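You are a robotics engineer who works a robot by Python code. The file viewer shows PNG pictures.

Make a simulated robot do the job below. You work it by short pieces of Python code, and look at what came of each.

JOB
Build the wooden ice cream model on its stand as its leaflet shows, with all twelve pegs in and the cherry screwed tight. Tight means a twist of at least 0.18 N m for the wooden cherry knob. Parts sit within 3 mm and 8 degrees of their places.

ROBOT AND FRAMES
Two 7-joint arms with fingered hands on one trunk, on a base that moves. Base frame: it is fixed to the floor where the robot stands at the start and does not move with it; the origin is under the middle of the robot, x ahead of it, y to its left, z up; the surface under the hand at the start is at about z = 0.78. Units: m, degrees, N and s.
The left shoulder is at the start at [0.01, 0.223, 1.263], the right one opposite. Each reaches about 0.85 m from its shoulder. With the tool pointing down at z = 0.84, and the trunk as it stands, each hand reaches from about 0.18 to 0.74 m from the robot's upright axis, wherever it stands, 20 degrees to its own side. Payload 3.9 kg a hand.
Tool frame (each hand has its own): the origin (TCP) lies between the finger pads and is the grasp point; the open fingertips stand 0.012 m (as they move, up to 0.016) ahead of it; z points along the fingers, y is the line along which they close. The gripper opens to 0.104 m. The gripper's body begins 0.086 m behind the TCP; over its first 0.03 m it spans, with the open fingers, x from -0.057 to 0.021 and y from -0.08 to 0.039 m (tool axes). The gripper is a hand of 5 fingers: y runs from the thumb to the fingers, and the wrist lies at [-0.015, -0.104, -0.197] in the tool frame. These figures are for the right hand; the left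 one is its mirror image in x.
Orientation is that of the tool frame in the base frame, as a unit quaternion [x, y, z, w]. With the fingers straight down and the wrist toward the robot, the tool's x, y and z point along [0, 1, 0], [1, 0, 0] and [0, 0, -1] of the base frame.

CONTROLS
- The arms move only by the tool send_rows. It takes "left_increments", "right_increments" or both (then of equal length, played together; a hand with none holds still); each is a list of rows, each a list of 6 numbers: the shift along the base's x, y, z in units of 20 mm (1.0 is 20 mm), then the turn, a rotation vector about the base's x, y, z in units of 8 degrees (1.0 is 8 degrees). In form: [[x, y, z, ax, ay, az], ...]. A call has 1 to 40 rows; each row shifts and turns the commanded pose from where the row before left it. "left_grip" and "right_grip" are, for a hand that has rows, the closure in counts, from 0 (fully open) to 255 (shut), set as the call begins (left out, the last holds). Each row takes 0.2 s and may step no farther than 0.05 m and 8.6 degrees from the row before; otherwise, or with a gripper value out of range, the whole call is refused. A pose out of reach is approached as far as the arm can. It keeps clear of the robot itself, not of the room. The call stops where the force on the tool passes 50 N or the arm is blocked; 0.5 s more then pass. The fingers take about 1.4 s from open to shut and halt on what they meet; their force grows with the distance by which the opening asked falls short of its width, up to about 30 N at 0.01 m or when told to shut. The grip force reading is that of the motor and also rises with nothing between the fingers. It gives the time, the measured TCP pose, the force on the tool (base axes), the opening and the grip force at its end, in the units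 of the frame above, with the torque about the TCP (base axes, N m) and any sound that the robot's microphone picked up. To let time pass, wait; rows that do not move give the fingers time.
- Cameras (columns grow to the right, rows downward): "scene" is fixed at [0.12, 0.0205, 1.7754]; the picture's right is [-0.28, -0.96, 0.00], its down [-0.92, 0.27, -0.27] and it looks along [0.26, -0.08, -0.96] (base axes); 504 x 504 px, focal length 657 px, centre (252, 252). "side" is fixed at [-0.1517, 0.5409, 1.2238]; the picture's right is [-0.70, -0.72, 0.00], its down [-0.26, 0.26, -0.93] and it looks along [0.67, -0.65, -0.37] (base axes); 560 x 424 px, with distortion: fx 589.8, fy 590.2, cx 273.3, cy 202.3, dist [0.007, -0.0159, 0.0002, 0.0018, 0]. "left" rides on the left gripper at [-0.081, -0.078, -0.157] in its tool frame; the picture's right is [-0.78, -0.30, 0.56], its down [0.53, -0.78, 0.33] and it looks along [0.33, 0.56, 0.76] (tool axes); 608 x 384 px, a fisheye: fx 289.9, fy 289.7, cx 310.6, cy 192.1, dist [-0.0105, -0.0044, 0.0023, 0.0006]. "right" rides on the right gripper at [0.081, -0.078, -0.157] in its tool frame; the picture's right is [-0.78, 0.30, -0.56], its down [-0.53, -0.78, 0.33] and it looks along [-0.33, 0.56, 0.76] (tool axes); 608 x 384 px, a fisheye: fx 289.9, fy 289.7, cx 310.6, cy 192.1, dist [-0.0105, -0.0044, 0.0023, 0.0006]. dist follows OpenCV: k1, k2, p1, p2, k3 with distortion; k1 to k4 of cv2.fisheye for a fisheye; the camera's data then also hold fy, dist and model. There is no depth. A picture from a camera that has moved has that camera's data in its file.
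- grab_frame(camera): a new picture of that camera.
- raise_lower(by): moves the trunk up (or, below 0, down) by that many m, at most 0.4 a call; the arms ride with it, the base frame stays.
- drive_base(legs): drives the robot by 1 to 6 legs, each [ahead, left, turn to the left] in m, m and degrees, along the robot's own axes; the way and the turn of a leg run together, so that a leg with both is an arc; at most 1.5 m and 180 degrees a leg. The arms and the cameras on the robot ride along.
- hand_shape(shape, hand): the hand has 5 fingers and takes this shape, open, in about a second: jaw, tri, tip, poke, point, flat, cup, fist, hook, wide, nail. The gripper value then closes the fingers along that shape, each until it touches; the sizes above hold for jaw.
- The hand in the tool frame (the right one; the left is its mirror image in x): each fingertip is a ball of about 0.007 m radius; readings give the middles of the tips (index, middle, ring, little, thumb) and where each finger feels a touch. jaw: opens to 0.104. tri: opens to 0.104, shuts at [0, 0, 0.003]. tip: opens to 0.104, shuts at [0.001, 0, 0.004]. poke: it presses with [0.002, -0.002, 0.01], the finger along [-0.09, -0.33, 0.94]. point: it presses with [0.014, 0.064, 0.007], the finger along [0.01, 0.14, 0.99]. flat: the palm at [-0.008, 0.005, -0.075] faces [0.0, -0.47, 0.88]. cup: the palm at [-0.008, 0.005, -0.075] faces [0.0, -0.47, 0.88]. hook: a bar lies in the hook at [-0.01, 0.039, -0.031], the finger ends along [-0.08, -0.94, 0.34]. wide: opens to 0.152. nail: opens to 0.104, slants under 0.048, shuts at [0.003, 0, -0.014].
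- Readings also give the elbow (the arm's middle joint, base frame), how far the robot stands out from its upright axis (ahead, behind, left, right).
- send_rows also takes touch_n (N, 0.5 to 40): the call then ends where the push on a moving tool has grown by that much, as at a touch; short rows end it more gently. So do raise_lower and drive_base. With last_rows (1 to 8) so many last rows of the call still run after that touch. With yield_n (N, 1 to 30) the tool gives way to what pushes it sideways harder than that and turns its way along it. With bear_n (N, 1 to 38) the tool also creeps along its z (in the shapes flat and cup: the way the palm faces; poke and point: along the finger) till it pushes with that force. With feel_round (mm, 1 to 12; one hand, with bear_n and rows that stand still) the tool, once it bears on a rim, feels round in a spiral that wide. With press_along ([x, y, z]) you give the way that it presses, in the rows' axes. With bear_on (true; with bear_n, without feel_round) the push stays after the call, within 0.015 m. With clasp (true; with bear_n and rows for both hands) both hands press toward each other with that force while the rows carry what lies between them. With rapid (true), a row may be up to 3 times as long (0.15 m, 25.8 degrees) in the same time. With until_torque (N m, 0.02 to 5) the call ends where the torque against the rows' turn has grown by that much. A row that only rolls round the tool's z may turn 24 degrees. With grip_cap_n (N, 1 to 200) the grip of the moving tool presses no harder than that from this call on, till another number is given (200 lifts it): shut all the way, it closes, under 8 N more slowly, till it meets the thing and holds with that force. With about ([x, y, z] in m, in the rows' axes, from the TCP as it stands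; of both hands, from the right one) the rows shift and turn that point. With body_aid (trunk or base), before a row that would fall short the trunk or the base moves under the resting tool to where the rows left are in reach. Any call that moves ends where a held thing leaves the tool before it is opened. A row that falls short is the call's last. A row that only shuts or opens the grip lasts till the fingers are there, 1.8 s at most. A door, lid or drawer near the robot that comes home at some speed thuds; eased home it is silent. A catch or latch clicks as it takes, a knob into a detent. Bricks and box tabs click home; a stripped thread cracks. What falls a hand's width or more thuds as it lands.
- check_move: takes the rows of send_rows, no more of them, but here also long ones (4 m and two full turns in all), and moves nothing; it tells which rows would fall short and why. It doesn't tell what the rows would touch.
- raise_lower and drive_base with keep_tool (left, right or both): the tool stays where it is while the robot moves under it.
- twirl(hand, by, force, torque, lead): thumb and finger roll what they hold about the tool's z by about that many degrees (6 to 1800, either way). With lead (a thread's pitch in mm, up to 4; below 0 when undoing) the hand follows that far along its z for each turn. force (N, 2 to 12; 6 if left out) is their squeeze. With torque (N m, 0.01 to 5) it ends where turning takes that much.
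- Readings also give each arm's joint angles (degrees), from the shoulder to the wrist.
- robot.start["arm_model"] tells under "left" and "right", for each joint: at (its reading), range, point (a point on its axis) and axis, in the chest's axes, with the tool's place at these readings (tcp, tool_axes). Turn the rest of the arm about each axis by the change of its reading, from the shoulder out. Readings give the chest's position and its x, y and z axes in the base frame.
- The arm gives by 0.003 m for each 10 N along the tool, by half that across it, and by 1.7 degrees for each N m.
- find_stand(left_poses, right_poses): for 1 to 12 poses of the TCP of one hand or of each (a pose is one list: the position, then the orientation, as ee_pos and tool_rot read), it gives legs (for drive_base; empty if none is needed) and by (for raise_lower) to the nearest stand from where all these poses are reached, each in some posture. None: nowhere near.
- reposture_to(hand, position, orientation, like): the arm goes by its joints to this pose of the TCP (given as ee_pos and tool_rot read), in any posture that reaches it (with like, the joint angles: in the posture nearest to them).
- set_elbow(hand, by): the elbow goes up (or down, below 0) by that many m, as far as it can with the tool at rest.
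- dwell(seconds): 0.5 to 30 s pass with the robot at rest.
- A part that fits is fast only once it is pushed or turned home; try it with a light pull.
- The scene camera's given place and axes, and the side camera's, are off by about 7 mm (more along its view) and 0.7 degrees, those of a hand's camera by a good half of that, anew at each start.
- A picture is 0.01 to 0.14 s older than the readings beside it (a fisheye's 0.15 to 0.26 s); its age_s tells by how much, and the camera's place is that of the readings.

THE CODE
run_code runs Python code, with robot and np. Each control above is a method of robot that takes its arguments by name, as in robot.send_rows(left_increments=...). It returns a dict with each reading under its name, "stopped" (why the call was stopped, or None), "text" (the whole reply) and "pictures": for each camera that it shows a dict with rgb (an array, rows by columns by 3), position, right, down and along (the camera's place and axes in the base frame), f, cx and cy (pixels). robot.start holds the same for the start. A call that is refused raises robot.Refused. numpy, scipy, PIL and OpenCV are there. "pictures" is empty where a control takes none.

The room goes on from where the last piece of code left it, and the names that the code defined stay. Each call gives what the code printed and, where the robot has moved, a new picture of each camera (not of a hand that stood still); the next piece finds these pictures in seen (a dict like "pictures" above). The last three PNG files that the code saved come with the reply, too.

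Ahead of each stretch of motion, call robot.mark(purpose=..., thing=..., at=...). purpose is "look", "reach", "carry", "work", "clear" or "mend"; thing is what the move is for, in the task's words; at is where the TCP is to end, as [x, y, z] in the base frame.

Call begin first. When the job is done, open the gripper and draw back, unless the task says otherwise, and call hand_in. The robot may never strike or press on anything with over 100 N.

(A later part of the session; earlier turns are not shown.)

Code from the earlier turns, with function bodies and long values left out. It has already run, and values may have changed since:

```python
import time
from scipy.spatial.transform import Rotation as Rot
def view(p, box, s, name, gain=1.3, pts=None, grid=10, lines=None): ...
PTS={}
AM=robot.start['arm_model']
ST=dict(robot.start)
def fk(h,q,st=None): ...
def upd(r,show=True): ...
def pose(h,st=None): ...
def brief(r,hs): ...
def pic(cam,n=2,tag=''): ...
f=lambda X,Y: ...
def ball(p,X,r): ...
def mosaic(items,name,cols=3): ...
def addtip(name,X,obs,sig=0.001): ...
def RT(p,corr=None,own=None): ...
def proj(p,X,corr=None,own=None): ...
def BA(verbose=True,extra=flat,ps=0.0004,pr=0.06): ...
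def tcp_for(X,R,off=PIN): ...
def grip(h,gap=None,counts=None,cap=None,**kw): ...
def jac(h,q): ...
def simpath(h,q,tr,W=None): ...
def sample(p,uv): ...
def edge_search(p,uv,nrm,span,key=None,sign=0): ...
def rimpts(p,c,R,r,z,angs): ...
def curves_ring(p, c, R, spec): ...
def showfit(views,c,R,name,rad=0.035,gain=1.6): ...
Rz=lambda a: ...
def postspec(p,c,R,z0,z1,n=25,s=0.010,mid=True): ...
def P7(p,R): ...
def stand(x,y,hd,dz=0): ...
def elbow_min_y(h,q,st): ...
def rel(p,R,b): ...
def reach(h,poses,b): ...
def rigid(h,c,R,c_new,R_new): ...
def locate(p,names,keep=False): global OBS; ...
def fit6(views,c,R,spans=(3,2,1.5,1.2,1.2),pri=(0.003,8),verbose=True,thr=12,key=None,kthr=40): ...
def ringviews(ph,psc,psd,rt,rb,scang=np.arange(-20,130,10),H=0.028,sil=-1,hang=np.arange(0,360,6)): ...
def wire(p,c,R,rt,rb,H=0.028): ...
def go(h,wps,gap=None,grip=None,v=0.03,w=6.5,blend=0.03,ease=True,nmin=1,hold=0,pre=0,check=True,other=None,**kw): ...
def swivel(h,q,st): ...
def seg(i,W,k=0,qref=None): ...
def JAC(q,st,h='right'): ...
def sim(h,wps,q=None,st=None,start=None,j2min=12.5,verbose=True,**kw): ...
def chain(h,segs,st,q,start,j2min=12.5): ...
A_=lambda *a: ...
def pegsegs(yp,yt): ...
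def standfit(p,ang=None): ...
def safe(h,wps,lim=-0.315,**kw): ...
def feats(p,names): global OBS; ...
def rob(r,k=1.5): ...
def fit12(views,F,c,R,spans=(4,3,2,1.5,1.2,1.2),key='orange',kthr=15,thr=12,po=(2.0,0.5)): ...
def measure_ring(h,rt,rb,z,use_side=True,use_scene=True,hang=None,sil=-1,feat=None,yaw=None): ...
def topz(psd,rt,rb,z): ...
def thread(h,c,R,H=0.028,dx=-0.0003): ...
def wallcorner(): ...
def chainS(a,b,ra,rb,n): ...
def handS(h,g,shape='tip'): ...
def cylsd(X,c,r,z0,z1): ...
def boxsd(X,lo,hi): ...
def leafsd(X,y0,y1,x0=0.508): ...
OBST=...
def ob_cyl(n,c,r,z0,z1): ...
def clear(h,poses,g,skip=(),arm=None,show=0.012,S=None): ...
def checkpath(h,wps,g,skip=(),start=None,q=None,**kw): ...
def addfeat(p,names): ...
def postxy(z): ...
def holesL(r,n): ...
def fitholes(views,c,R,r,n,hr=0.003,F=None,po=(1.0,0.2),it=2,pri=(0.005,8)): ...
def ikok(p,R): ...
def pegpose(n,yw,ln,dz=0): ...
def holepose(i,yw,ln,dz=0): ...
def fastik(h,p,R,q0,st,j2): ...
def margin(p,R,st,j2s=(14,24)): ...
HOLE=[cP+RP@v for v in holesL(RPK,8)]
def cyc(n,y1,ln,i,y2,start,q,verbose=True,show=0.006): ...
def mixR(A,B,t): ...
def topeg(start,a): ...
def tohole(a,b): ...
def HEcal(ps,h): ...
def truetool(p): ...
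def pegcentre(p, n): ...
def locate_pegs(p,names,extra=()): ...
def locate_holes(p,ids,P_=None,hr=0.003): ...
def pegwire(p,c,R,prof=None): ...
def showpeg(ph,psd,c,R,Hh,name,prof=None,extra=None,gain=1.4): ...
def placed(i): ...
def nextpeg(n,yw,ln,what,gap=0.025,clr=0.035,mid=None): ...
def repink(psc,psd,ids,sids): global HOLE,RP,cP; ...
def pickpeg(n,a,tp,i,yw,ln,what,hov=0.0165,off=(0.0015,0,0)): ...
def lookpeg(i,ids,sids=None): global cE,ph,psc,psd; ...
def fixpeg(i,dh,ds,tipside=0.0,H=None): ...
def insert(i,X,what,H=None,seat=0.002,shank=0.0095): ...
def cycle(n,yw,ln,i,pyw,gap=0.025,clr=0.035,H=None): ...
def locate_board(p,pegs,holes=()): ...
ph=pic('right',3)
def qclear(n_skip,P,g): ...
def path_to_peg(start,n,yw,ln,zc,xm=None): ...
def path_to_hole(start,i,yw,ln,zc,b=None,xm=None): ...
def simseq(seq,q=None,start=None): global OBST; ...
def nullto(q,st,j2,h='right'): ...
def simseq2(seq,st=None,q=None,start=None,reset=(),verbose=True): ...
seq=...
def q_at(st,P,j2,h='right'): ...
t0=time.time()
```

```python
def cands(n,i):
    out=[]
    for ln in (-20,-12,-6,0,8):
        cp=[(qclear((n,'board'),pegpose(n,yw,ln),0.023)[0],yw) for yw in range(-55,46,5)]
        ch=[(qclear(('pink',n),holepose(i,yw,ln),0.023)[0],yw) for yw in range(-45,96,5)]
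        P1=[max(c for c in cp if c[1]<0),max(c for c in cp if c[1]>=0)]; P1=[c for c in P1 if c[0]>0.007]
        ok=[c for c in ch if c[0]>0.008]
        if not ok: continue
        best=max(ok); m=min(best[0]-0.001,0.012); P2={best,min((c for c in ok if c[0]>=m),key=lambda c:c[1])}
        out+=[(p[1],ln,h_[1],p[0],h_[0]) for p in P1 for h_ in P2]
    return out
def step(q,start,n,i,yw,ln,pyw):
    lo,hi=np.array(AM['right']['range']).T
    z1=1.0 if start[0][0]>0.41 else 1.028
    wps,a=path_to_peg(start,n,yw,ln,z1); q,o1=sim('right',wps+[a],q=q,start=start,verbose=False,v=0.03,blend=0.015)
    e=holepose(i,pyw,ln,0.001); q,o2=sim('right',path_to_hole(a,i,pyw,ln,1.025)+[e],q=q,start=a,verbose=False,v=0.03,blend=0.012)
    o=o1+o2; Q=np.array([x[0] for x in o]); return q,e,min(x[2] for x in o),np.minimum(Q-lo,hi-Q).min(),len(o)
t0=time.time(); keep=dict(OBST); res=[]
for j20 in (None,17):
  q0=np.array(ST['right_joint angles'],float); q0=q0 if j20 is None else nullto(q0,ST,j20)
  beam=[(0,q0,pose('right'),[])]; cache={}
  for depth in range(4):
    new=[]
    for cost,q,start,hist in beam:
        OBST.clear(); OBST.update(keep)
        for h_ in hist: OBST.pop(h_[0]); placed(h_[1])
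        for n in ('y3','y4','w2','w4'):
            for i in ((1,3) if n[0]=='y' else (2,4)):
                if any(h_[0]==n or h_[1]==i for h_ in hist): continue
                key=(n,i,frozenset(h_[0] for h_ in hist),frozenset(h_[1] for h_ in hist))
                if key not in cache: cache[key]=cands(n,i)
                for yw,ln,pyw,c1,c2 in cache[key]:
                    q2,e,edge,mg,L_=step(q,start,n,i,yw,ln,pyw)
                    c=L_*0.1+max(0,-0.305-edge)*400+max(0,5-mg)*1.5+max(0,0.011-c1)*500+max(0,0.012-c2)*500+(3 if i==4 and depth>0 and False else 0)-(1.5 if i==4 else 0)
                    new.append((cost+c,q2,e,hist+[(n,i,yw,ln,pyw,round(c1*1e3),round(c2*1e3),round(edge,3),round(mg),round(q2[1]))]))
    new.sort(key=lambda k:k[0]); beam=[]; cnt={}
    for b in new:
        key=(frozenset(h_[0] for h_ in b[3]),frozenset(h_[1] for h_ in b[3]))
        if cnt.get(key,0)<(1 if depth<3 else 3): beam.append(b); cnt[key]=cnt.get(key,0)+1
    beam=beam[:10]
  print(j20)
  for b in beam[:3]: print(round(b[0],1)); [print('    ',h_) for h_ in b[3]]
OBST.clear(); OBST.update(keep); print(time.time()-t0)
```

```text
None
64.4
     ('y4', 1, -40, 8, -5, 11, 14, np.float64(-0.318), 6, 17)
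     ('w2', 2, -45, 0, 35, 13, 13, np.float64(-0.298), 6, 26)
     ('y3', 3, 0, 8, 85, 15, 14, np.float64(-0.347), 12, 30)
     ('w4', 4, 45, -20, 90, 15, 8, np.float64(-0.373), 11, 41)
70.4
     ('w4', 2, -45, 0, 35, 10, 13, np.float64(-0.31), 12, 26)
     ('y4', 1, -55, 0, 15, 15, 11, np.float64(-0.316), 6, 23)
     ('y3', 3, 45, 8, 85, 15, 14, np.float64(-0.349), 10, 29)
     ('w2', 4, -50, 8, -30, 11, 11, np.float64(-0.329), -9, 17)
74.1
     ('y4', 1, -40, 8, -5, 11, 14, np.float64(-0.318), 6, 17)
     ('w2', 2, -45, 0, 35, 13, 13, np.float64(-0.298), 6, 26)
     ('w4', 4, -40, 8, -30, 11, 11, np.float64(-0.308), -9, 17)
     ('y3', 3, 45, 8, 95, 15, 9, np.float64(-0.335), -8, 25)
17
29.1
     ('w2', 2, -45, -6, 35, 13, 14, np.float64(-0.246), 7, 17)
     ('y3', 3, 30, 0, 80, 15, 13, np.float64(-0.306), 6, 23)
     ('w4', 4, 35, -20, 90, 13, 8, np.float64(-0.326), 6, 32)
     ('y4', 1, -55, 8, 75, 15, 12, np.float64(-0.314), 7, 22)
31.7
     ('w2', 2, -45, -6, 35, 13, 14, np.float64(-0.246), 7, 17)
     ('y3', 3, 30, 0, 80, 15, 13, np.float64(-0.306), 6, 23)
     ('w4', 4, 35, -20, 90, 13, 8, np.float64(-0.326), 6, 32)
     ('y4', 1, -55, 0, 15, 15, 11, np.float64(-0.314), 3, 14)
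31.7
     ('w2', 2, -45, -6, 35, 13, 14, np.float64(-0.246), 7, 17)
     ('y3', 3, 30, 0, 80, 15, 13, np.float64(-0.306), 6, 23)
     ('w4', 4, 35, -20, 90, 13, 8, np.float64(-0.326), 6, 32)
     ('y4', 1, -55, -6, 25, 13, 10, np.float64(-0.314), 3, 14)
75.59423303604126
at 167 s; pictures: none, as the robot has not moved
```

```python
q13=nullto(ST['right_joint angles'],ST,14)
print('A'); simseq([('y3',25,-12,1,5,1.0,1.022),('w4',32,-20,4,72,1.025,1.02),('w2',-45,-6,2,40,1.025,1.025),('y4',-50,0,3,88,1.028,1.025)],q=q13)
print('B'); simseq([('w2',-45,-6,2,38,1.0,1.025),('y3',28,0,3,82,1.028,1.025),('w4',32,-20,4,80,1.028,1.02),('y4',-50,0,1,12,1.025,1.022)],q=q13)
print('C'); simseq([('y3',25,-12,1,5,1.0,1.022),('w2',-45,-6,2,40,1.025,1.025),('y4',-45,0,3,88,1.028,1.025),('w4',32,-20,4,80,1.028,1.02)],q=q13)
```

```text
A
y3 -> 1
sim end q [  0.  18.   7. 100.  27. -65. -34.] elbow [-0.003 -0.17   0.955] | min elbow edge y -0.272 at x 0.06 min wrist y -0.196 limit margin [ 66  37 138  29 114   9 138]
   clear: [('peg0', 3.8, 'itip', 0), ('peg7', 6.2, 'ttip', 0)]
sim end q [  22.   13.  -31.  119.   -3. -102.   21.] elbow [ 0.112 -0.131  0.974] | min elbow edge y -0.250 at x 0.04 min wrist y -0.195 limit margin [ 66  33 116  18 136   2 139]
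   clear: ('post', 14)
w4 -> 4
sim end q [ -3.  33.  -1. 100.  34. -53. -33.] elbow [-0.018 -0.242  0.989] | min elbow edge y -0.339 at x 0.02 min wrist y -0.218 limit margin [ 63  34 116  17 128   3 139]
   clear: [('peg1', 4.2, 'ttip', 0), ('post', 9.5, 'ttip', 9), ('g3', 11.7, 'itip', 44)]
sim end q [  5.  40. -14. 133.  51. -77. -37.] elbow [ 0.017 -0.27   1.012] | min elbow edge y -0.365 at x 0.02 min wrist y -0.218 limit margin [ 63  56 133   7 107  28 135]
   clear: [('wall', 2.2, 'arm', 21), ('post', 9.0, 'curled', 43)]
w2 -> 2
sim end q [ 19.  16.  -8.  82. -14. -79.  49.] elbow [ 0.1   -0.154  0.975] | min elbow edge y -0.348 at x 0.05 min wrist y -0.134 limit margin [ 71  39 133   7 108  19 123]
   clear: [('peg4', 4.2, 'ttip', 0), ('post', 9.5, 'itip', 10)]
sim end q [ 17.  21. -22. 125.  29. -91.  -5.] elbow [ 0.083 -0.177  0.976] | min elbow edge y -0.267 at x 0.11 min wrist y -0.134 limit margin [ 83  39 125  16 130  10 123]
   clear: [('post', 7.0, 'ttip', 36)]
y4 -> 3
sim end q [  5.  17.   3.  97. -11. -78.  49.] elbow [ 0.024 -0.161  0.955] | min elbow edge y -0.277 at x 0.06 min wrist y -0.175 limit margin [ 71  40 125  13 131   8 123]
   clear: [('peg2', 4.2, 'ttip', 0), ('post', 9.7, 'ttip', 11)]
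sim end q [ 23.  29. -19. 112.  70. -98. -46.] elbow [ 0.109 -0.216  1.006] | min elbow edge y -0.322 at x 0.07 min wrist y -0.195 limit margin [ 71  40 128  18  89  11 124]
   clear: [('peg4', 10.4, 'thumb', 49), ('post', 11.7, 'itip', 36)]
B
w2 -> 2
sim end q [ 19.  12.  -3.  82. -17. -78.  45.] elbow [ 0.1   -0.135  0.969] | min elbow edge y -0.228 at x 0.13 min wrist y -0.149 limit margin [ 85  36 144  33 114  10 127]
   clear: [('peg0', 3.8, 'itip', 0), ('peg7', 6.2, 'ttip', 0)]
sim end q [ 15.  16. -18. 125.  25. -94.  -8.] elbow [ 0.075 -0.15   0.964] | min elbow edge y -0.238 at x 0.11 min wrist y -0.134 limit margin [ 81  36 129  15 136   7 127]
   clear: [('post', 6.9, 'ttip', 36)]
y3 -> 3
sim end q [  5.  21.  10.  93.  42. -71. -38.] elbow [ 0.021 -0.185  0.963] | min elbow edge y -0.285 at x 0.06 min wrist y -0.237 limit margin [ 71  38 129  15 119   8 134]
   clear: [('peg2', 4.2, 'ttip', 0), ('post', 9.0, 'ttip', 10)]
sim end q [  19.   22.  -12.  115.   62. -103.  -44.] elbow [ 0.096 -0.183  0.983] | min elbow edge y -0.297 at x 0.08 min wrist y -0.237 limit margin [ 71  44 135  26  96   4 128]
   clear: ('post', 13)
w4 -> 4
sim end q [ -2.  21.   9. 100.  31. -60. -45.] elbow [-0.015 -0.187  0.961] | min elbow edge y -0.313 at x 0.04 min wrist y -0.224 limit margin [ 64  44 135  23  97   5 127]
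   clear: [('peg3', 4.2, 'ttip', 0), ('post', 11.1, 'itip', 12), ('g3', 11.7, 'itip', 45)]
sim end q [  3.  28.  -5. 131.  54. -88. -54.] elbow [ 0.014 -0.219  0.978] | min elbow edge y -0.309 at x 0.03 min wrist y -0.218 limit margin [ 64  45 136   9 104  17 118]
   clear: [('peg3', 10.5, 'index', 43), ('post', 11.1, 'curled', 43)]
y4 -> 1
sim end q [  5.  13.   7.  97. -14. -77.  44.] elbow [ 0.026 -0.138  0.949] | min elbow edge y -0.296 at x 0.05 min wrist y -0.177 limit margin [ 70  36 134   6 105  16 119]
   clear: [('peg4', 4.2, 'ttip', 0), ('peg3', 6.3, 'itip', 0), ('peg5', 10.6, 'ttip', 0)]
sim end q [ 18.  14. -19. 120.  13. -95.  14.] elbow [ 0.092 -0.136  0.966] | min elbow edge y -0.237 at x 0.07 min wrist y -0.173 limit margin [ 72  35 128  18 149   4 128]
   clear: ('peg2', 12)
C
y3 -> 1
sim end q [  0.  18.   7. 100.  27. -65. -34.] elbow [-0.003 -0.17   0.955] | min elbow edge y -0.272 at x 0.06 min wrist y -0.196 limit margin [ 66  37 138  29 114   9 138]
   clear: [('peg0', 3.8, 'itip', 0), ('peg7', 6.2, 'ttip', 0)]
sim end q [  22.   13.  -31.  119.   -3. -102.   21.] elbow [ 0.112 -0.131  0.974] | min elbow edge y -0.250 at x 0.04 min wrist y -0.195 limit margin [ 66  33 116  18 136   2 139]
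   clear: ('post', 14)
w2 -> 2
sim end q [ 19.  16.  -8.  82. -14. -79.  49.] elbow [ 0.1   -0.151  0.974] | min elbow edge y -0.242 at x 0.13 min wrist y -0.131 limit margin [ 85  34 116  22 150   1 123]
   clear: [('peg1', 4.2, 'ttip', 0)]
sim end q [ 16.  21. -21. 125.  29. -92.  -6.] elbow [ 0.081 -0.173  0.974] | min elbow edge y -0.263 at x 0.11 min wrist y -0.134 limit margin [ 82  39 126  16 131   9 124]
   clear: [('post', 7.0, 'ttip', 36)]
y4 -> 3
sim end q [  4.  17.   5.  98.  -8. -75.  43.] elbow [ 0.019 -0.16   0.954] | min elbow edge y -0.277 at x 0.06 min wrist y -0.182 limit margin [ 70  40 126  14 131   8 129]
   clear: [('peg2', 4.2, 'ttip', 0), ('w4', 9.7, 'ttip', 51), ('post', 9.7, 'ttip', 11), ('g4', 10.8, 'index', 51)]
sim end q [ 23.  28. -18. 112.  70. -98. -46.] elbow [ 0.108 -0.213  1.004] | min elbow edge y -0.320 at x 0.07 min wrist y -0.203 limit margin [ 70  40 129  19  90  10 126]
   clear: [('w4', 11.7, 'ttip', 0), ('post', 11.8, 'itip', 36)]
w4 -> 4
sim end q [ -3.  27.   3. 100.  33. -56. -38.] elbow [-0.018 -0.217  0.975] | min elbow edge y -0.348 at x 0.04 min wrist y -0.225 limit margin [ 63  50 129  24  90  10 126]
   clear: [('peg3', 4.2, 'ttip', 0), ('g3', 11.7, 'itip', 45), ('post', 11.8, 'itip', 12)]
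sim end q [  5.  35. -10. 131.  57. -82. -49.] elbow [ 0.018 -0.253  0.999] | min elbow edge y -0.344 at x 0.03 min wrist y -0.218 limit margin [ 63  51 137   9 102  24 123]
   clear: [('peg3', 10.5, 'index', 43), ('post', 11.1, 'curled', 43)]
at 167 s; pictures: none, as the robot has not moved
```

```python
pc,Rc=pose('right')
wps=[(pc+[0,0,0.022],Rc),(pc+[0.008,-0.012,0.042],Rc)]
checkpath('right',wps,0.023,skip=('pink',))
robot.mark(purpose='clear',thing='white peg',at=list(wps[-1][0]))
go('right',wps,gap=0.023,pre=1,v=0.02,blend=0.008)
q=np.array(ST['right_joint angles']); dz=fk('right',nullto(q,ST,13.5),ST)[2][3][2]-fk('right',q,ST)[2][3][2]; print(dz)
robot.mark(purpose='reach',thing='white peg',at=list(pegpose('w2',-45,-6)[0]))
r=upd(robot.set_elbow(hand='right',by=float(dz)),False); brief(r,['right'])
a=pegpose('w2',-45,-6); pc,Rc=pose('right')
wps=[(A_(0.438,-0.07,1.0),mixR(Rc,a[1],0.3)),(A_(0.455,-0.17,0.955),mixR(Rc,a[1],0.8)),(a[0]+[-0.003,0,0.075],a[1]),(a[0]+[0,0,0.028],a[1])]
q,o=checkpath('right',wps+[a],0.023,skip=('w2','board','pink'),blend=0.015)
simseq([('w2',-45,-6,2,38,1.005,1.03),('y3',28,0,3,82,1.028,1.025),('w4',32,-20,4,80,1.028,1.02),('y4',-50,0,1,12,1.025,1.022)])
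```

```text
sim end q [ 32.  28. -11. 100.  63. -94. -17.] elbow [ 0.147 -0.214  1.027] | min elbow edge y -0.286 at x 0.15 min wrist y -0.146 limit margin [ 93  50 134  43 101  21 153]
   clear: [('peg0', 3.8, 'itip', 0), ('peg7', 6.2, 'ttip', 0)]
t 168.8 right [ 0.4269 -0.0316  0.9938] yaw/lean/pitch [47.82 11.77  0.11] F [-0.7, 0.1, -0.1] T [0.02, 0.04, -0.01] gap 0.0208 gf 0.0 
   q [31.7, 27.9, -11.4, 100.6, 62.8, -94.5, -16.4] elbow [0.1467, -0.2166, 1.0279] stopped None
   > right joints allow a turn about the tool's z of: [180.0, -150.0]
   > stops so far: 1
-0.02664463164818076
t 169.9 right [ 0.4267 -0.0315  0.9936] yaw/lean/pitch [47.82 11.77  0.11] F [0.3, -0.4, 0.5] T [0.01, -0.03, 0.01] gap 0.0202 gf 0.1 
   q [30.5, 14.7, 1.2, 100.7, 50.5, -106.5, -24.3] elbow [0.1552, -0.1484, 1.0059] stopped None
   > stops so far: 1
sim end q [ 19.  12.  -4.  82. -17. -78.  45.] elbow [ 0.1   -0.135  0.969] | min elbow edge y -0.220 at x 0.13 min wrist y -0.146 limit margin [ 85  36 143  33 115   9 127]
   clear: ('g3', 13)
w2 -> 2
sim end q [ 19.  12.  -4.  82. -17. -78.  45.] elbow [ 0.1   -0.135  0.969] | min elbow edge y -0.226 at x 0.13 min wrist y -0.149 limit margin [ 85  36 143  34 114   9 127]
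   clear: ('g3', 13)
sim end q [ 15.  16. -18. 125.  25. -94.  -8.] elbow [ 0.075 -0.15   0.963] | min elbow edge y -0.238 at x 0.11 min wrist y -0.134 limit margin [ 81  36 129  15 135   6 127]
   clear: [('post', 11.7, 'ttip', 36)]
y3 -> 3
sim end q [  5.  21.  10.  93.  42. -71. -38.] elbow [ 0.021 -0.185  0.963] | min elbow edge y -0.285 at x 0.06 min wrist y -0.237 limit margin [ 71  38 129  15 119   8 134]
   clear: [('peg2', 4.2, 'ttip', 0), ('post', 9.0, 'ttip', 10)]
sim end q [  19.   22.  -12.  115.   62. -103.  -44.] elbow [ 0.097 -0.183  0.983] | min elbow edge y -0.297 at x 0.08 min wrist y -0.237 limit margin [ 71  44 135  26  96   4 128]
   clear: ('post', 13)
w4 -> 4
sim end q [ -2.  21.   9. 100.  31. -60. -45.] elbow [-0.015 -0.187  0.96 ] | min elbow edge y -0.313 at x 0.05 min wrist y -0.224 limit margin [ 64  44 135  23  97   4 127]
   clear: [('peg3', 4.2, 'ttip', 0), ('post', 11.1, 'itip', 12), ('g3', 11.7, 'itip', 45)]
sim end q [  3.  28.  -5. 131.  54. -88. -54.] elbow [ 0.015 -0.219  0.977] | min elbow edge y -0.309 at x 0.03 min wrist y -0.218 limit margin [ 64  44 135   9 104  17 118]
   clear: [('peg3', 10.5, 'index', 43), ('post', 11.1, 'curled', 43)]
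y4 -> 1
sim end q [  5.  13.   7.  97. -14. -77.  44.] elbow [ 0.026 -0.139  0.949] | min elbow edge y -0.296 at x 0.05 min wrist y -0.177 limit margin [ 70  36 134   6 105  16 119]
   clear: [('peg4', 4.2, 'ttip', 0), ('peg3', 6.3, 'itip', 0), ('peg5', 10.6, 'ttip', 0)]
sim end q [ 18.  14. -19. 120.  13. -95.  14.] elbow [ 0.093 -0.137  0.966] | min elbow edge y -0.238 at x 0.07 min wrist y -0.173 limit margin [ 71  35 128  18 149   3 128]
   clear: ('peg2', 12)
at 170 s; pictures: scene, right, side
```

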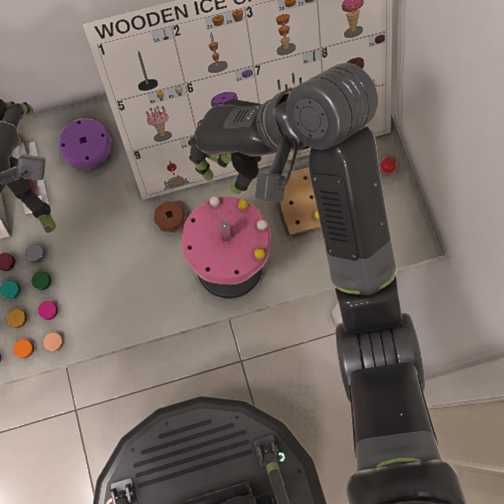

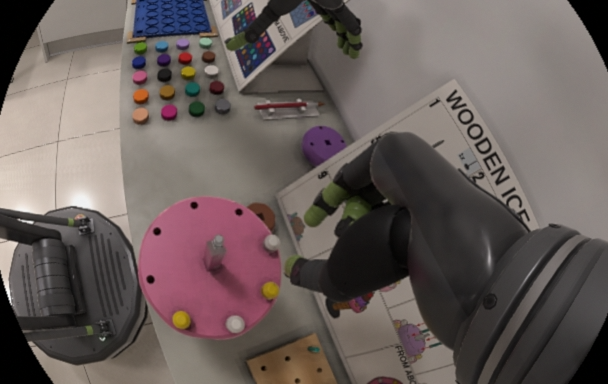

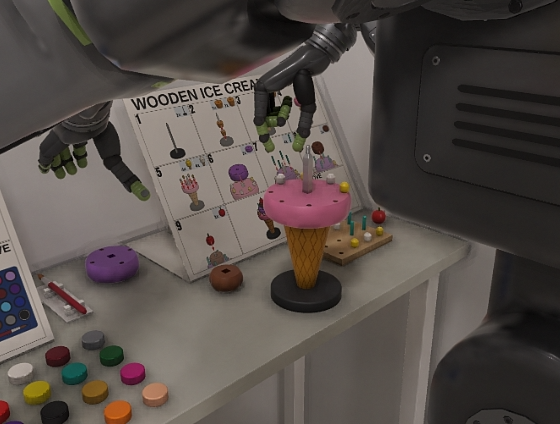

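```python
go('right',wps,gap=0.024,v=0.028,blend=0.015,hold=3)
pa=pic('right',3); psc=pic('scene',2); psd=pic('side',3)
def showboard(pa,rem,emp):
    view(pa,(180,110,440,384),3.8,'a.png',1.3,pts=proj(pa,np.array([PTS[n] for n in rem]+[[PTS[n][0],PTS[n][1],0.7915] for n in emp])),grid=20)
showboard(pa,['y3','y4','w2','w4'],['y1','y2','w1','w3'])
repink(psc,psd,[1,2,3,4],[1,2,3,4])
```

```text
t 174.2 right [ 0.4704 -0.2073  0.8315] yaw/lean/pitch [-44.79  -6.02   0.15] F [-0.5, 0.3, 0.7] T [0.0, 0.0, 0.0] gap 0.0202 gf 0.1 
   q [19.8, 14.8, -5.4, 86.4, -14.6, -83.2, 44.8] elbow [0.1025, -0.1461, 0.9726] stopped None
   > left_mean force: [0.61, 0.32, 0.01]
   > right_mean force: [0.25, 0.05, -0.1]
   > right joints allow a turn about the tool's z of: [90.0, -140.0]
   > stops so far: 1
c [ 0.3675 -0.0189  0.9393] yaw,tiltY,tiltX [0.62 0.16 0.39] sd [0.16 0.13 0.33 0.49 0.29 0.19] own [0. 0. 0. 0. 0. 0.] err [[0.1, 0.0, 0.1, 0.1], [0.1, 0.1, 0.1, 0.1]]
at 174 s; pictures: scene, right, side, a.png
```

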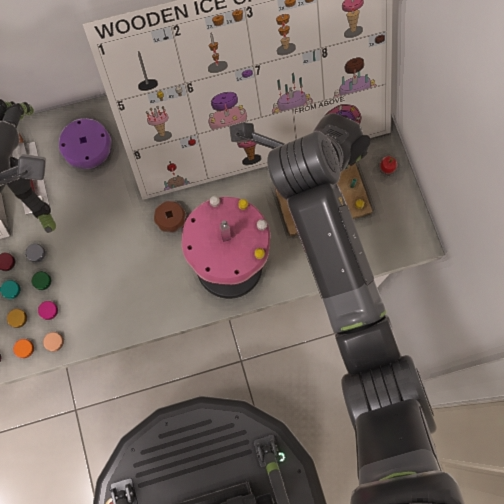

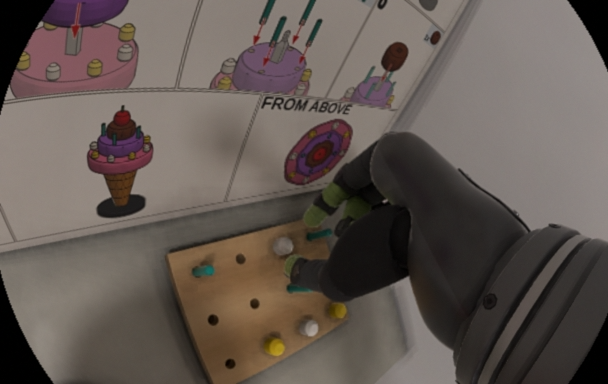

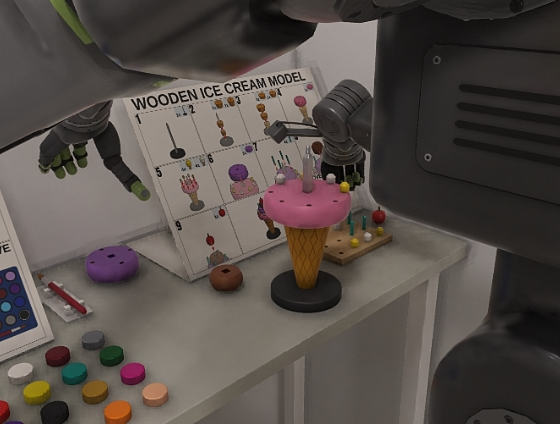

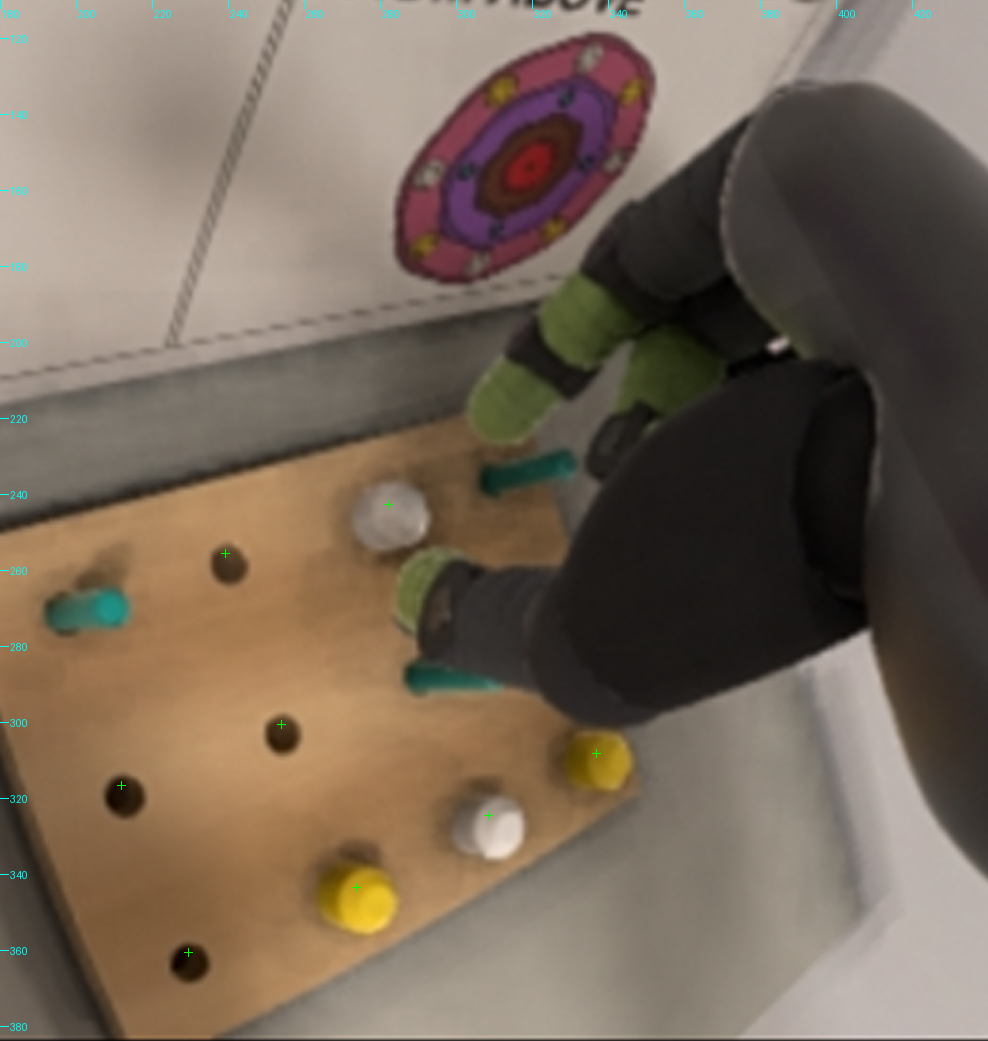

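```python
tp=locate_board(pa,['y3','y4','w2','w4'],['y1','y2','w1','w3'])
def pick2(n,a,tp,i,yw,ln,what,zc,off=(0.001,0,0),xm=None,cap=8):
    assert np.linalg.norm(tp-pose('right')[0])<0.004
    pc,Rc=pose('right'); d=a[0]-tp+[0,0,0.0003]
    b=holepose(i,yw,ln,0.0185); b=(b[0]-b[1]@np.array(off),b[1])
    q,o=checkpath('right',[(pc+d,a[1])]+path_to_hole((pc+d,a[1]),i,yw,ln,zc,b,xm),0.01,blend=0.012,skip=(n,'board','pink')); assert min(k[2] for k in o)>-0.318
    go('right',[(pc+d*[1,1,0]+[0,0,-0.012],a[1]),(pc+d,a[1])],v=0.009,blend=0.003,hold=1)
    r=grip('right',counts=255,cap=cap)
    assert r['right_finger_gap']>0.003
    OBST.pop(n,None)
    robot.mark(purpose='carry',thing=what,at=list(holepose(i,yw,ln)[0]))
    go('right',path_to_hole(pose('right'),i,yw,ln,zc,b,xm),v=0.028,blend=0.012,hold=3)
pick2('w2',a,tp,2,38,-6,'white peg',1.03)
ph=pic('right',3); view(ph,(150,100,400,350),3.6,'b.png',1.3,pts=proj(ph,np.array(HOLE)),grid=20)
```

```text
own [-0.  -1.7 -0. ] [ 0.16 -0.04 -0.05] {'y3': 0.3, 'y4': 0.6, 'w2': 0.1, 'w4': 0.4, 'y1': 0.1, 'y2': 0.2, 'w1': 0.4, 'w3': 0.1}
true - read [1.4 1.1 0.3]
sim end q [ 18.  18. -20. 126.  27. -96.  -5.] elbow [ 0.091 -0.16   0.972] | min elbow edge y -0.252 at x 0.11 min wrist y -0.135 limit margin [ 84  37 127  15 134   7 126]
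   clear: [('post', 11.6, 'ttip', 39)]
t 175.9 right [ 0.4694 -0.2106  0.8055] yaw/lean/pitch [-45.13  -5.9   -0.17] F [-0.8, -0.4, 0.3] T [-0.02, -0.01, -0.04] gap 0.0229 gf 0.1 
   q [18.6, 14.4, -5.4, 82.8, -15.6, -78.8, 47.0] elbow [0.0974, -0.1427, 0.9689] stopped None
   > right joints allow a turn about the tool's z of: [90.0, -130.0]
   > stops so far: 1
t 176.8 right [ 0.4694 -0.2107  0.8059] yaw/lean/pitch [-45.28  -5.68  -0.26] F [0.6, 0.1, 0.5] T [0.01, -0.02, -0.03] gap 0.0004 gf 7.7 
   q [18.6, 14.4, -5.4, 82.8, -15.6, -78.8, 46.9] elbow [0.0974, -0.1427, 0.9689] stopped None
   > left_mean force: [-0.06, -0.02, 0.17]
   > right_mean force: [0.27, 0.01, 0.76]
   > right_touch: [[0.002, 0.004, 0.0048], -, -, -, [0.0015, -0.0087, 0.0035]]
   > right joints allow a turn about the tool's z of: [90.0, -130.0]
   > stops so far: 1
   tips [[0.0014, 0.0092, 0.0051], [-0.0089, -0.0037, -0.0465], [-0.025, -0.0066, -0.0552], [-0.0368, -0.0084, -0.0614], [-0.0002, -0.0158, 0.0042]]
Traceback (most recent call last):
  File "code116", line 13, in <module>
    pick2('w2',a,tp,2,38,-6,'white peg',1.03)
    ~~~~~^^^^^^^^^^^^^^^^^^^^^^^^^^^^^^^^^^^^
  File "code116", line 9, in pick2
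    assert r['right_finger_gap']>0.003
           ^^^^^^^^^^^^^^^^^^^^^^^^^^^
AssertionError
at 177 s; pictures: scene, right, side
```

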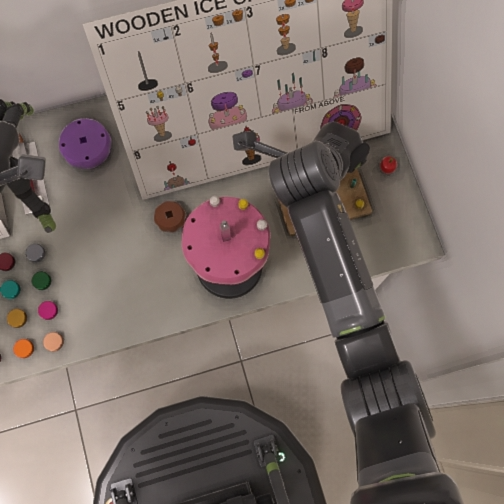

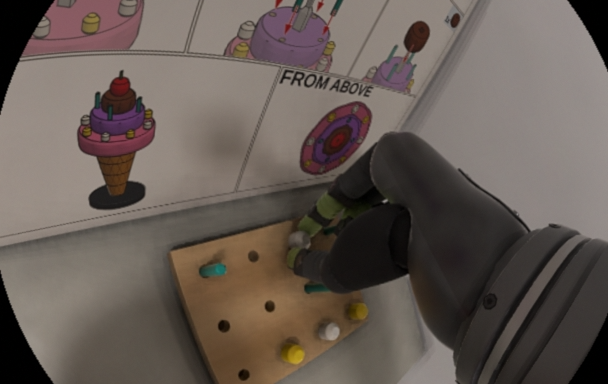

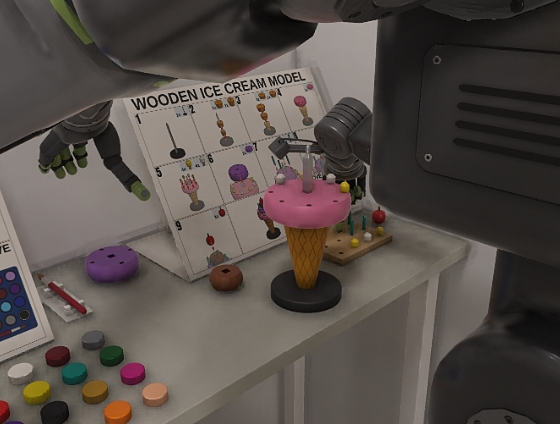

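```python
ph=pic('right',3); view(ph,(260,190,360,290),9,'b.png',2.0,grid=10)
```

```text
at 177 s; pictures: b.png
```

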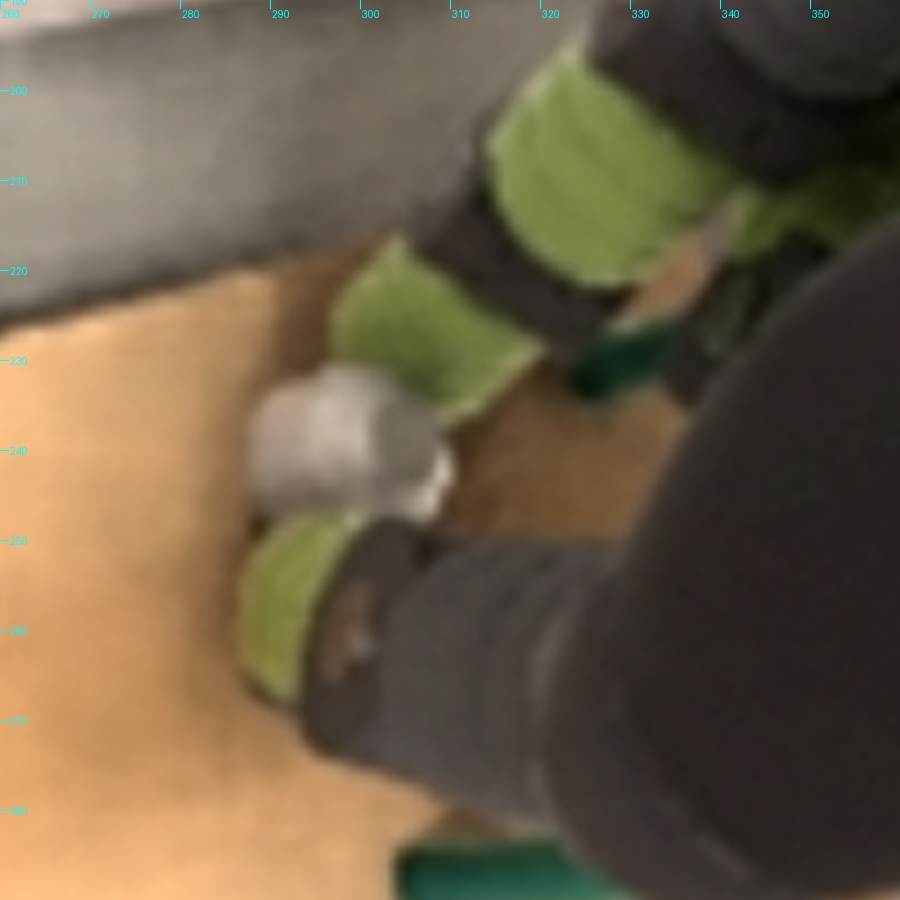

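```python
def carry2(n,i,yw,ln,what,zc,off=(0.001,0,0),xm=None):
    b=holepose(i,yw,ln,0.0185); b=(b[0]-b[1]@np.array(off),b[1]); OBST.pop(n,None)
    robot.mark(purpose='carry',thing=what,at=list(holepose(i,yw,ln)[0]))
    go('right',path_to_hole(pose('right'),i,yw,ln,zc,b,xm),v=0.028,blend=0.012,hold=3)
def pick2(n,a,tp,i,yw,ln,what,zc,off=(0.001,0,0),xm=None,cap=8):
    assert np.linalg.norm(tp-pose('right')[0])<0.004
    pc,Rc=pose('right'); d=a[0]-tp+[0,0,0.0003]
    b=holepose(i,yw,ln,0.0185); b=(b[0]-b[1]@np.array(off),b[1])
    q,o=checkpath('right',[(pc+d,a[1])]+path_to_hole((pc+d,a[1]),i,yw,ln,zc,b,xm),0.01,blend=0.012,skip=(n,'board','pink')); assert min(k[2] for k in o)>-0.318
    go('right',[(pc+d*[1,1,0]+[0,0,-0.012],a[1]),(pc+d,a[1])],v=0.009,blend=0.003,hold=1)
    r=grip('right',counts=255,cap=cap); T=np.array(r['right_fingertips'])
    assert np.linalg.norm(T[0]-T[4])>0.021
    carry2(n,i,yw,ln,what,zc,off,xm)
carry2('w2',2,38,-6,'white peg',1.03)
print(ST['right_fingertips'])
ph=pic('right',3); view(ph,(150,100,450,384),3.3,'b.png',1.3,pts=proj(ph,np.array(HOLE)),grid=20)
```

```text
t 181.7 right [0.3683 0.0304 0.9694] yaw/lean/pitch [38.35 -6.2   0.18] F [0.2, -0.1, 0.0] T [0.0, 0.02, -0.01] gap 0.0079 gf 8.3 
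   q [19.2, 20.9, -21.8, 126.3, 28.9, -95.0, -2.1] elbow [0.0944, -0.1744, 0.9759] stopped None
   > left_mean force: [0.09, -0.31, 0.28]
   > right_mean force: [0.37, -0.14, -0.19]
   > right_touch: [[0.002, 0.0051, 0.0036], -, -, -, [0.0007, -0.0082, 0.0015]]
   > right joints allow a turn about the tool's z of: [80.0, -210.0]
   > stops so far: 1
[[0.0009, 0.0092, 0.0036], [-0.0087, -0.0019, -0.0592], [-0.0252, -0.0052, -0.0647], [-0.0372, -0.0061, -0.0693], [0.0001, -0.0135, 0.002]]
at 182 s; pictures: scene, right, side, b.png
```

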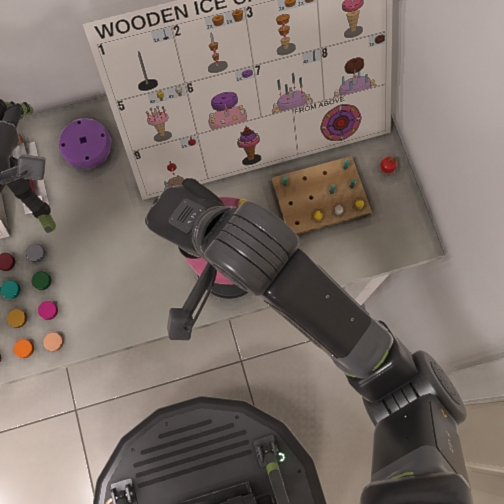

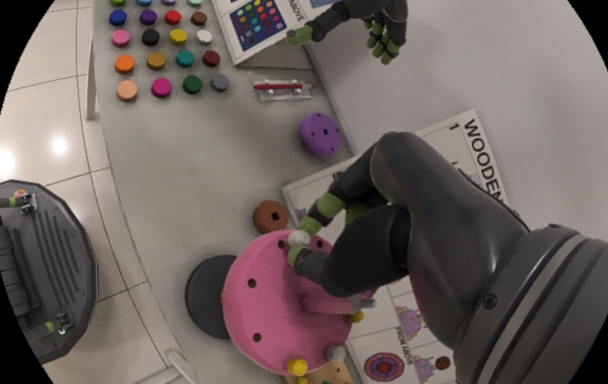

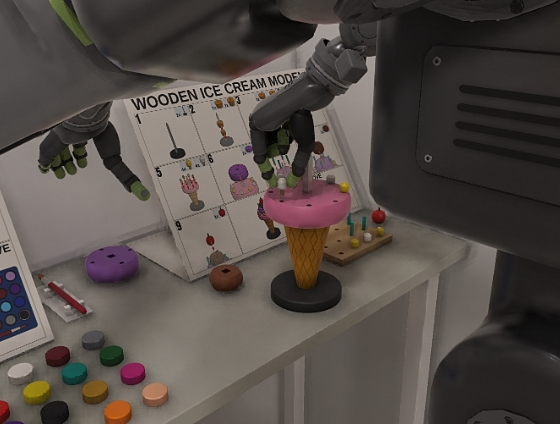

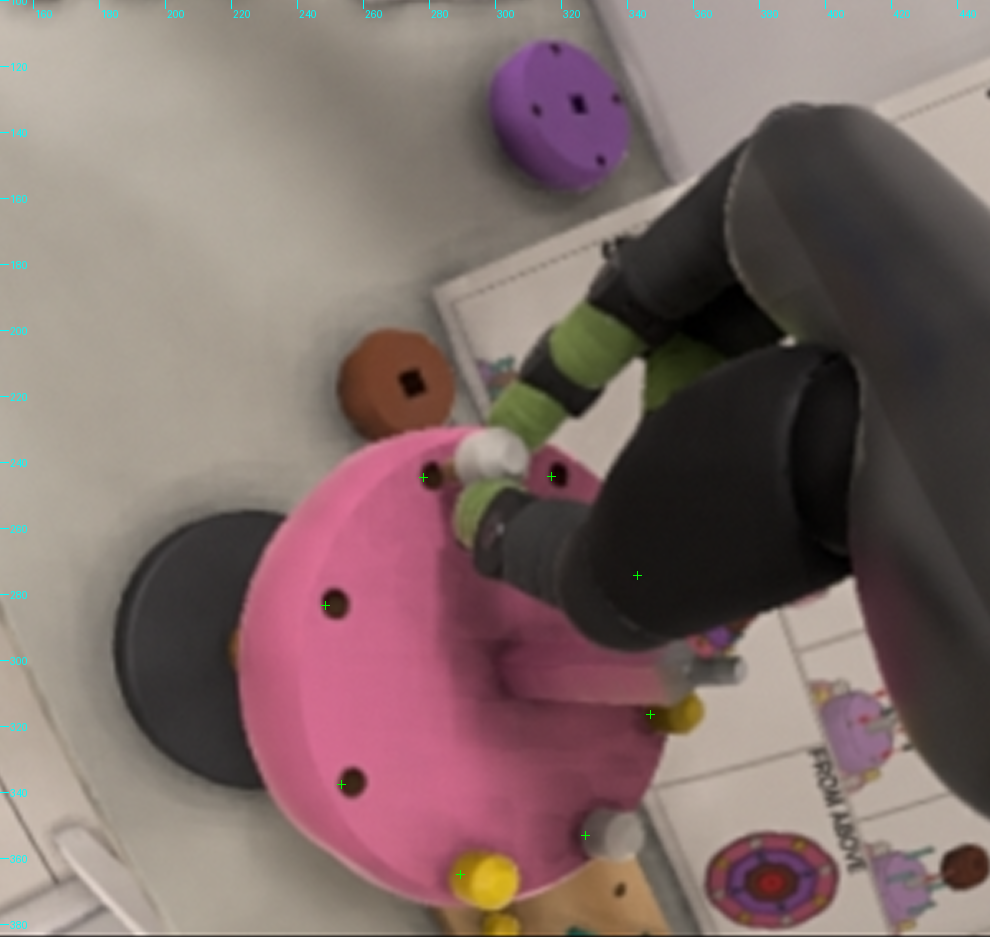

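```python
lookpeg(2,[1,3,4])
```

```text
own [-1.6  0.2 -0.9] [-0.05 -0.01  0.18] {1: 0.1, 3: 0.1, 4: 0.1}
guess - hole [-0.54  0.45 18.43]
at 182 s; pictures: a.png, b.png
```

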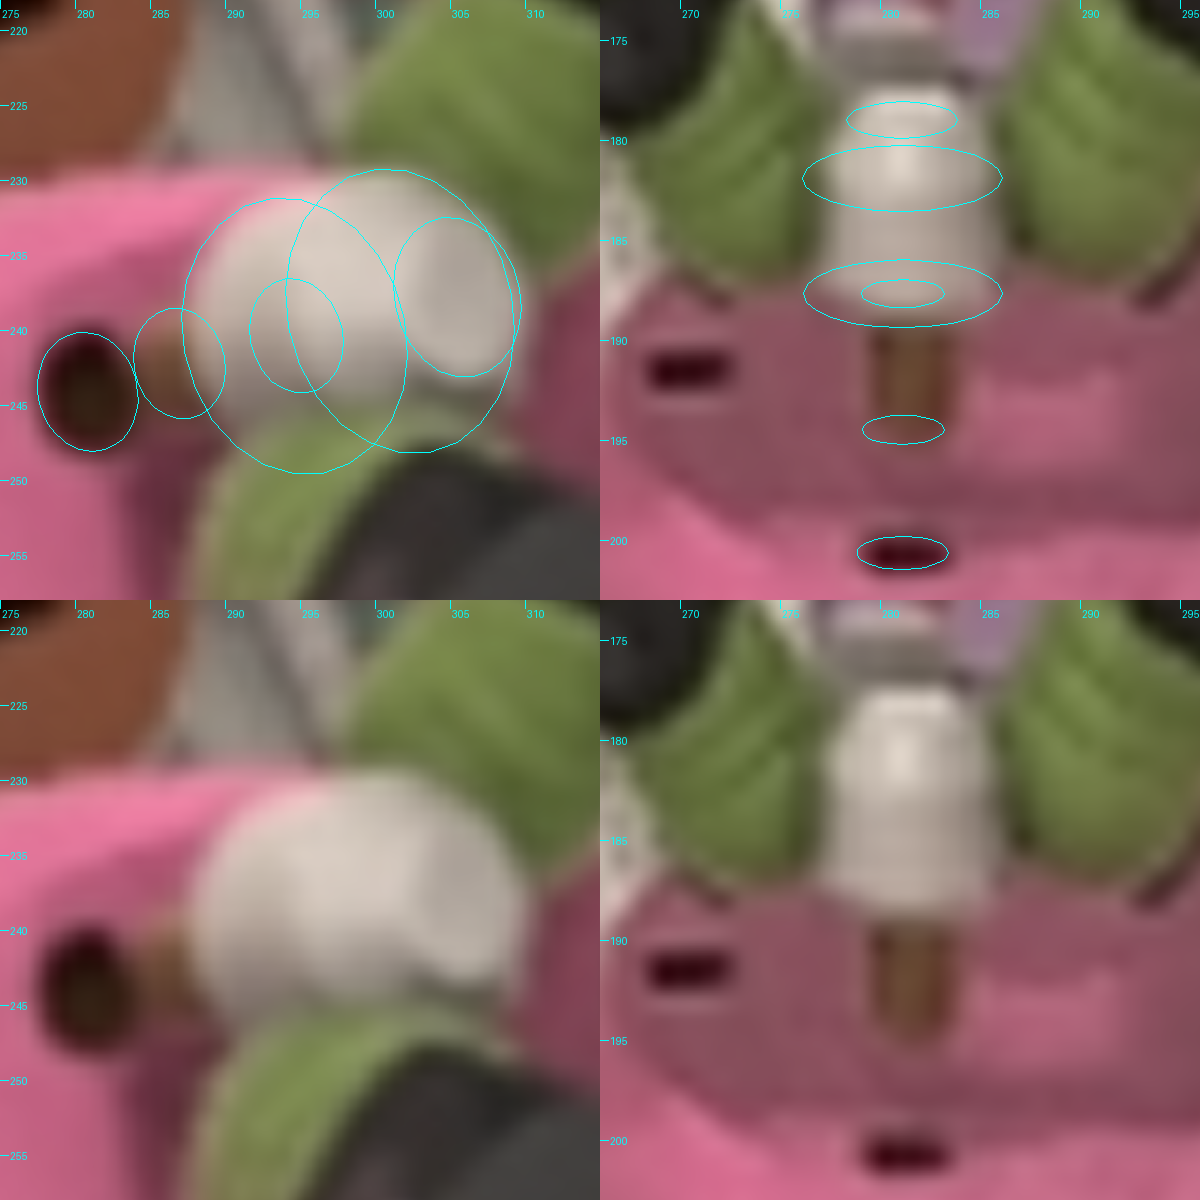

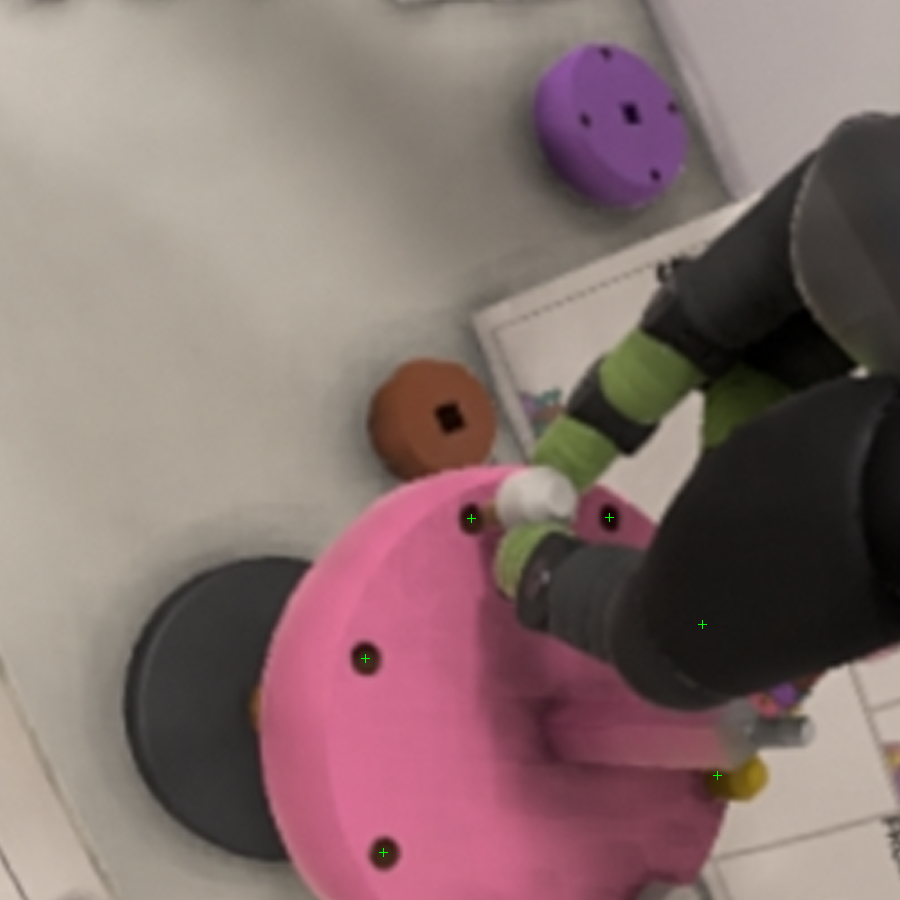

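```python
X=fixpeg(2,(0.4,0.2),(0.3,-0.1),0.1)
r=insert(2,X,'white peg')
ph=pic('right',3); psd=pic('side',3); locate_holes(ph,[1,3,4])
showpeg(ph,psd,HOLE[2]+[0,0,0.002],np.eye(3),HOLE[2],'a.png')
```

```text
peg - hole [-0.61  0.1  18.64] [-0.1  0.1 -0.2 -0.1]
t 183.4 right [0.368  0.0315 0.958 ] yaw/lean/pitch [38.35 -6.2   0.18] F [0.0, 0.8, 1.7] T [0.0, 0.01, 0.0] gap 0.0082 gf 8.1 
   q [17.9, 21.2, -22.1, 125.5, 28.2, -93.0, -2.6] elbow [0.0888, -0.1761, 0.977] stopped stopped in row 6 (right hand): the force on the tool changed by as much as was asked; the commanded pose now lies on the row's line, as far along as the tool got
   > right_touch: [[0.0019, 0.004, 0.0045], -, -, -, [0.0011, -0.0082, 0.003]]
   > right joints allow a turn about the tool's z of: [80.0, -210.0]
   > stops so far: 1
   > stopped in row 6 (right hand): the force on the tool changed by as much as was asked; the commanded pose now lies on the row's line, as far along as the tool got
went -11.4 of -16.6
own [-0.7  0.5 -0.2] [-0.16  0.19  0.34] {1: 1.4, 3: 0.0, 4: 0.8}
at 183 s; pictures: scene, right, side, a.png
```

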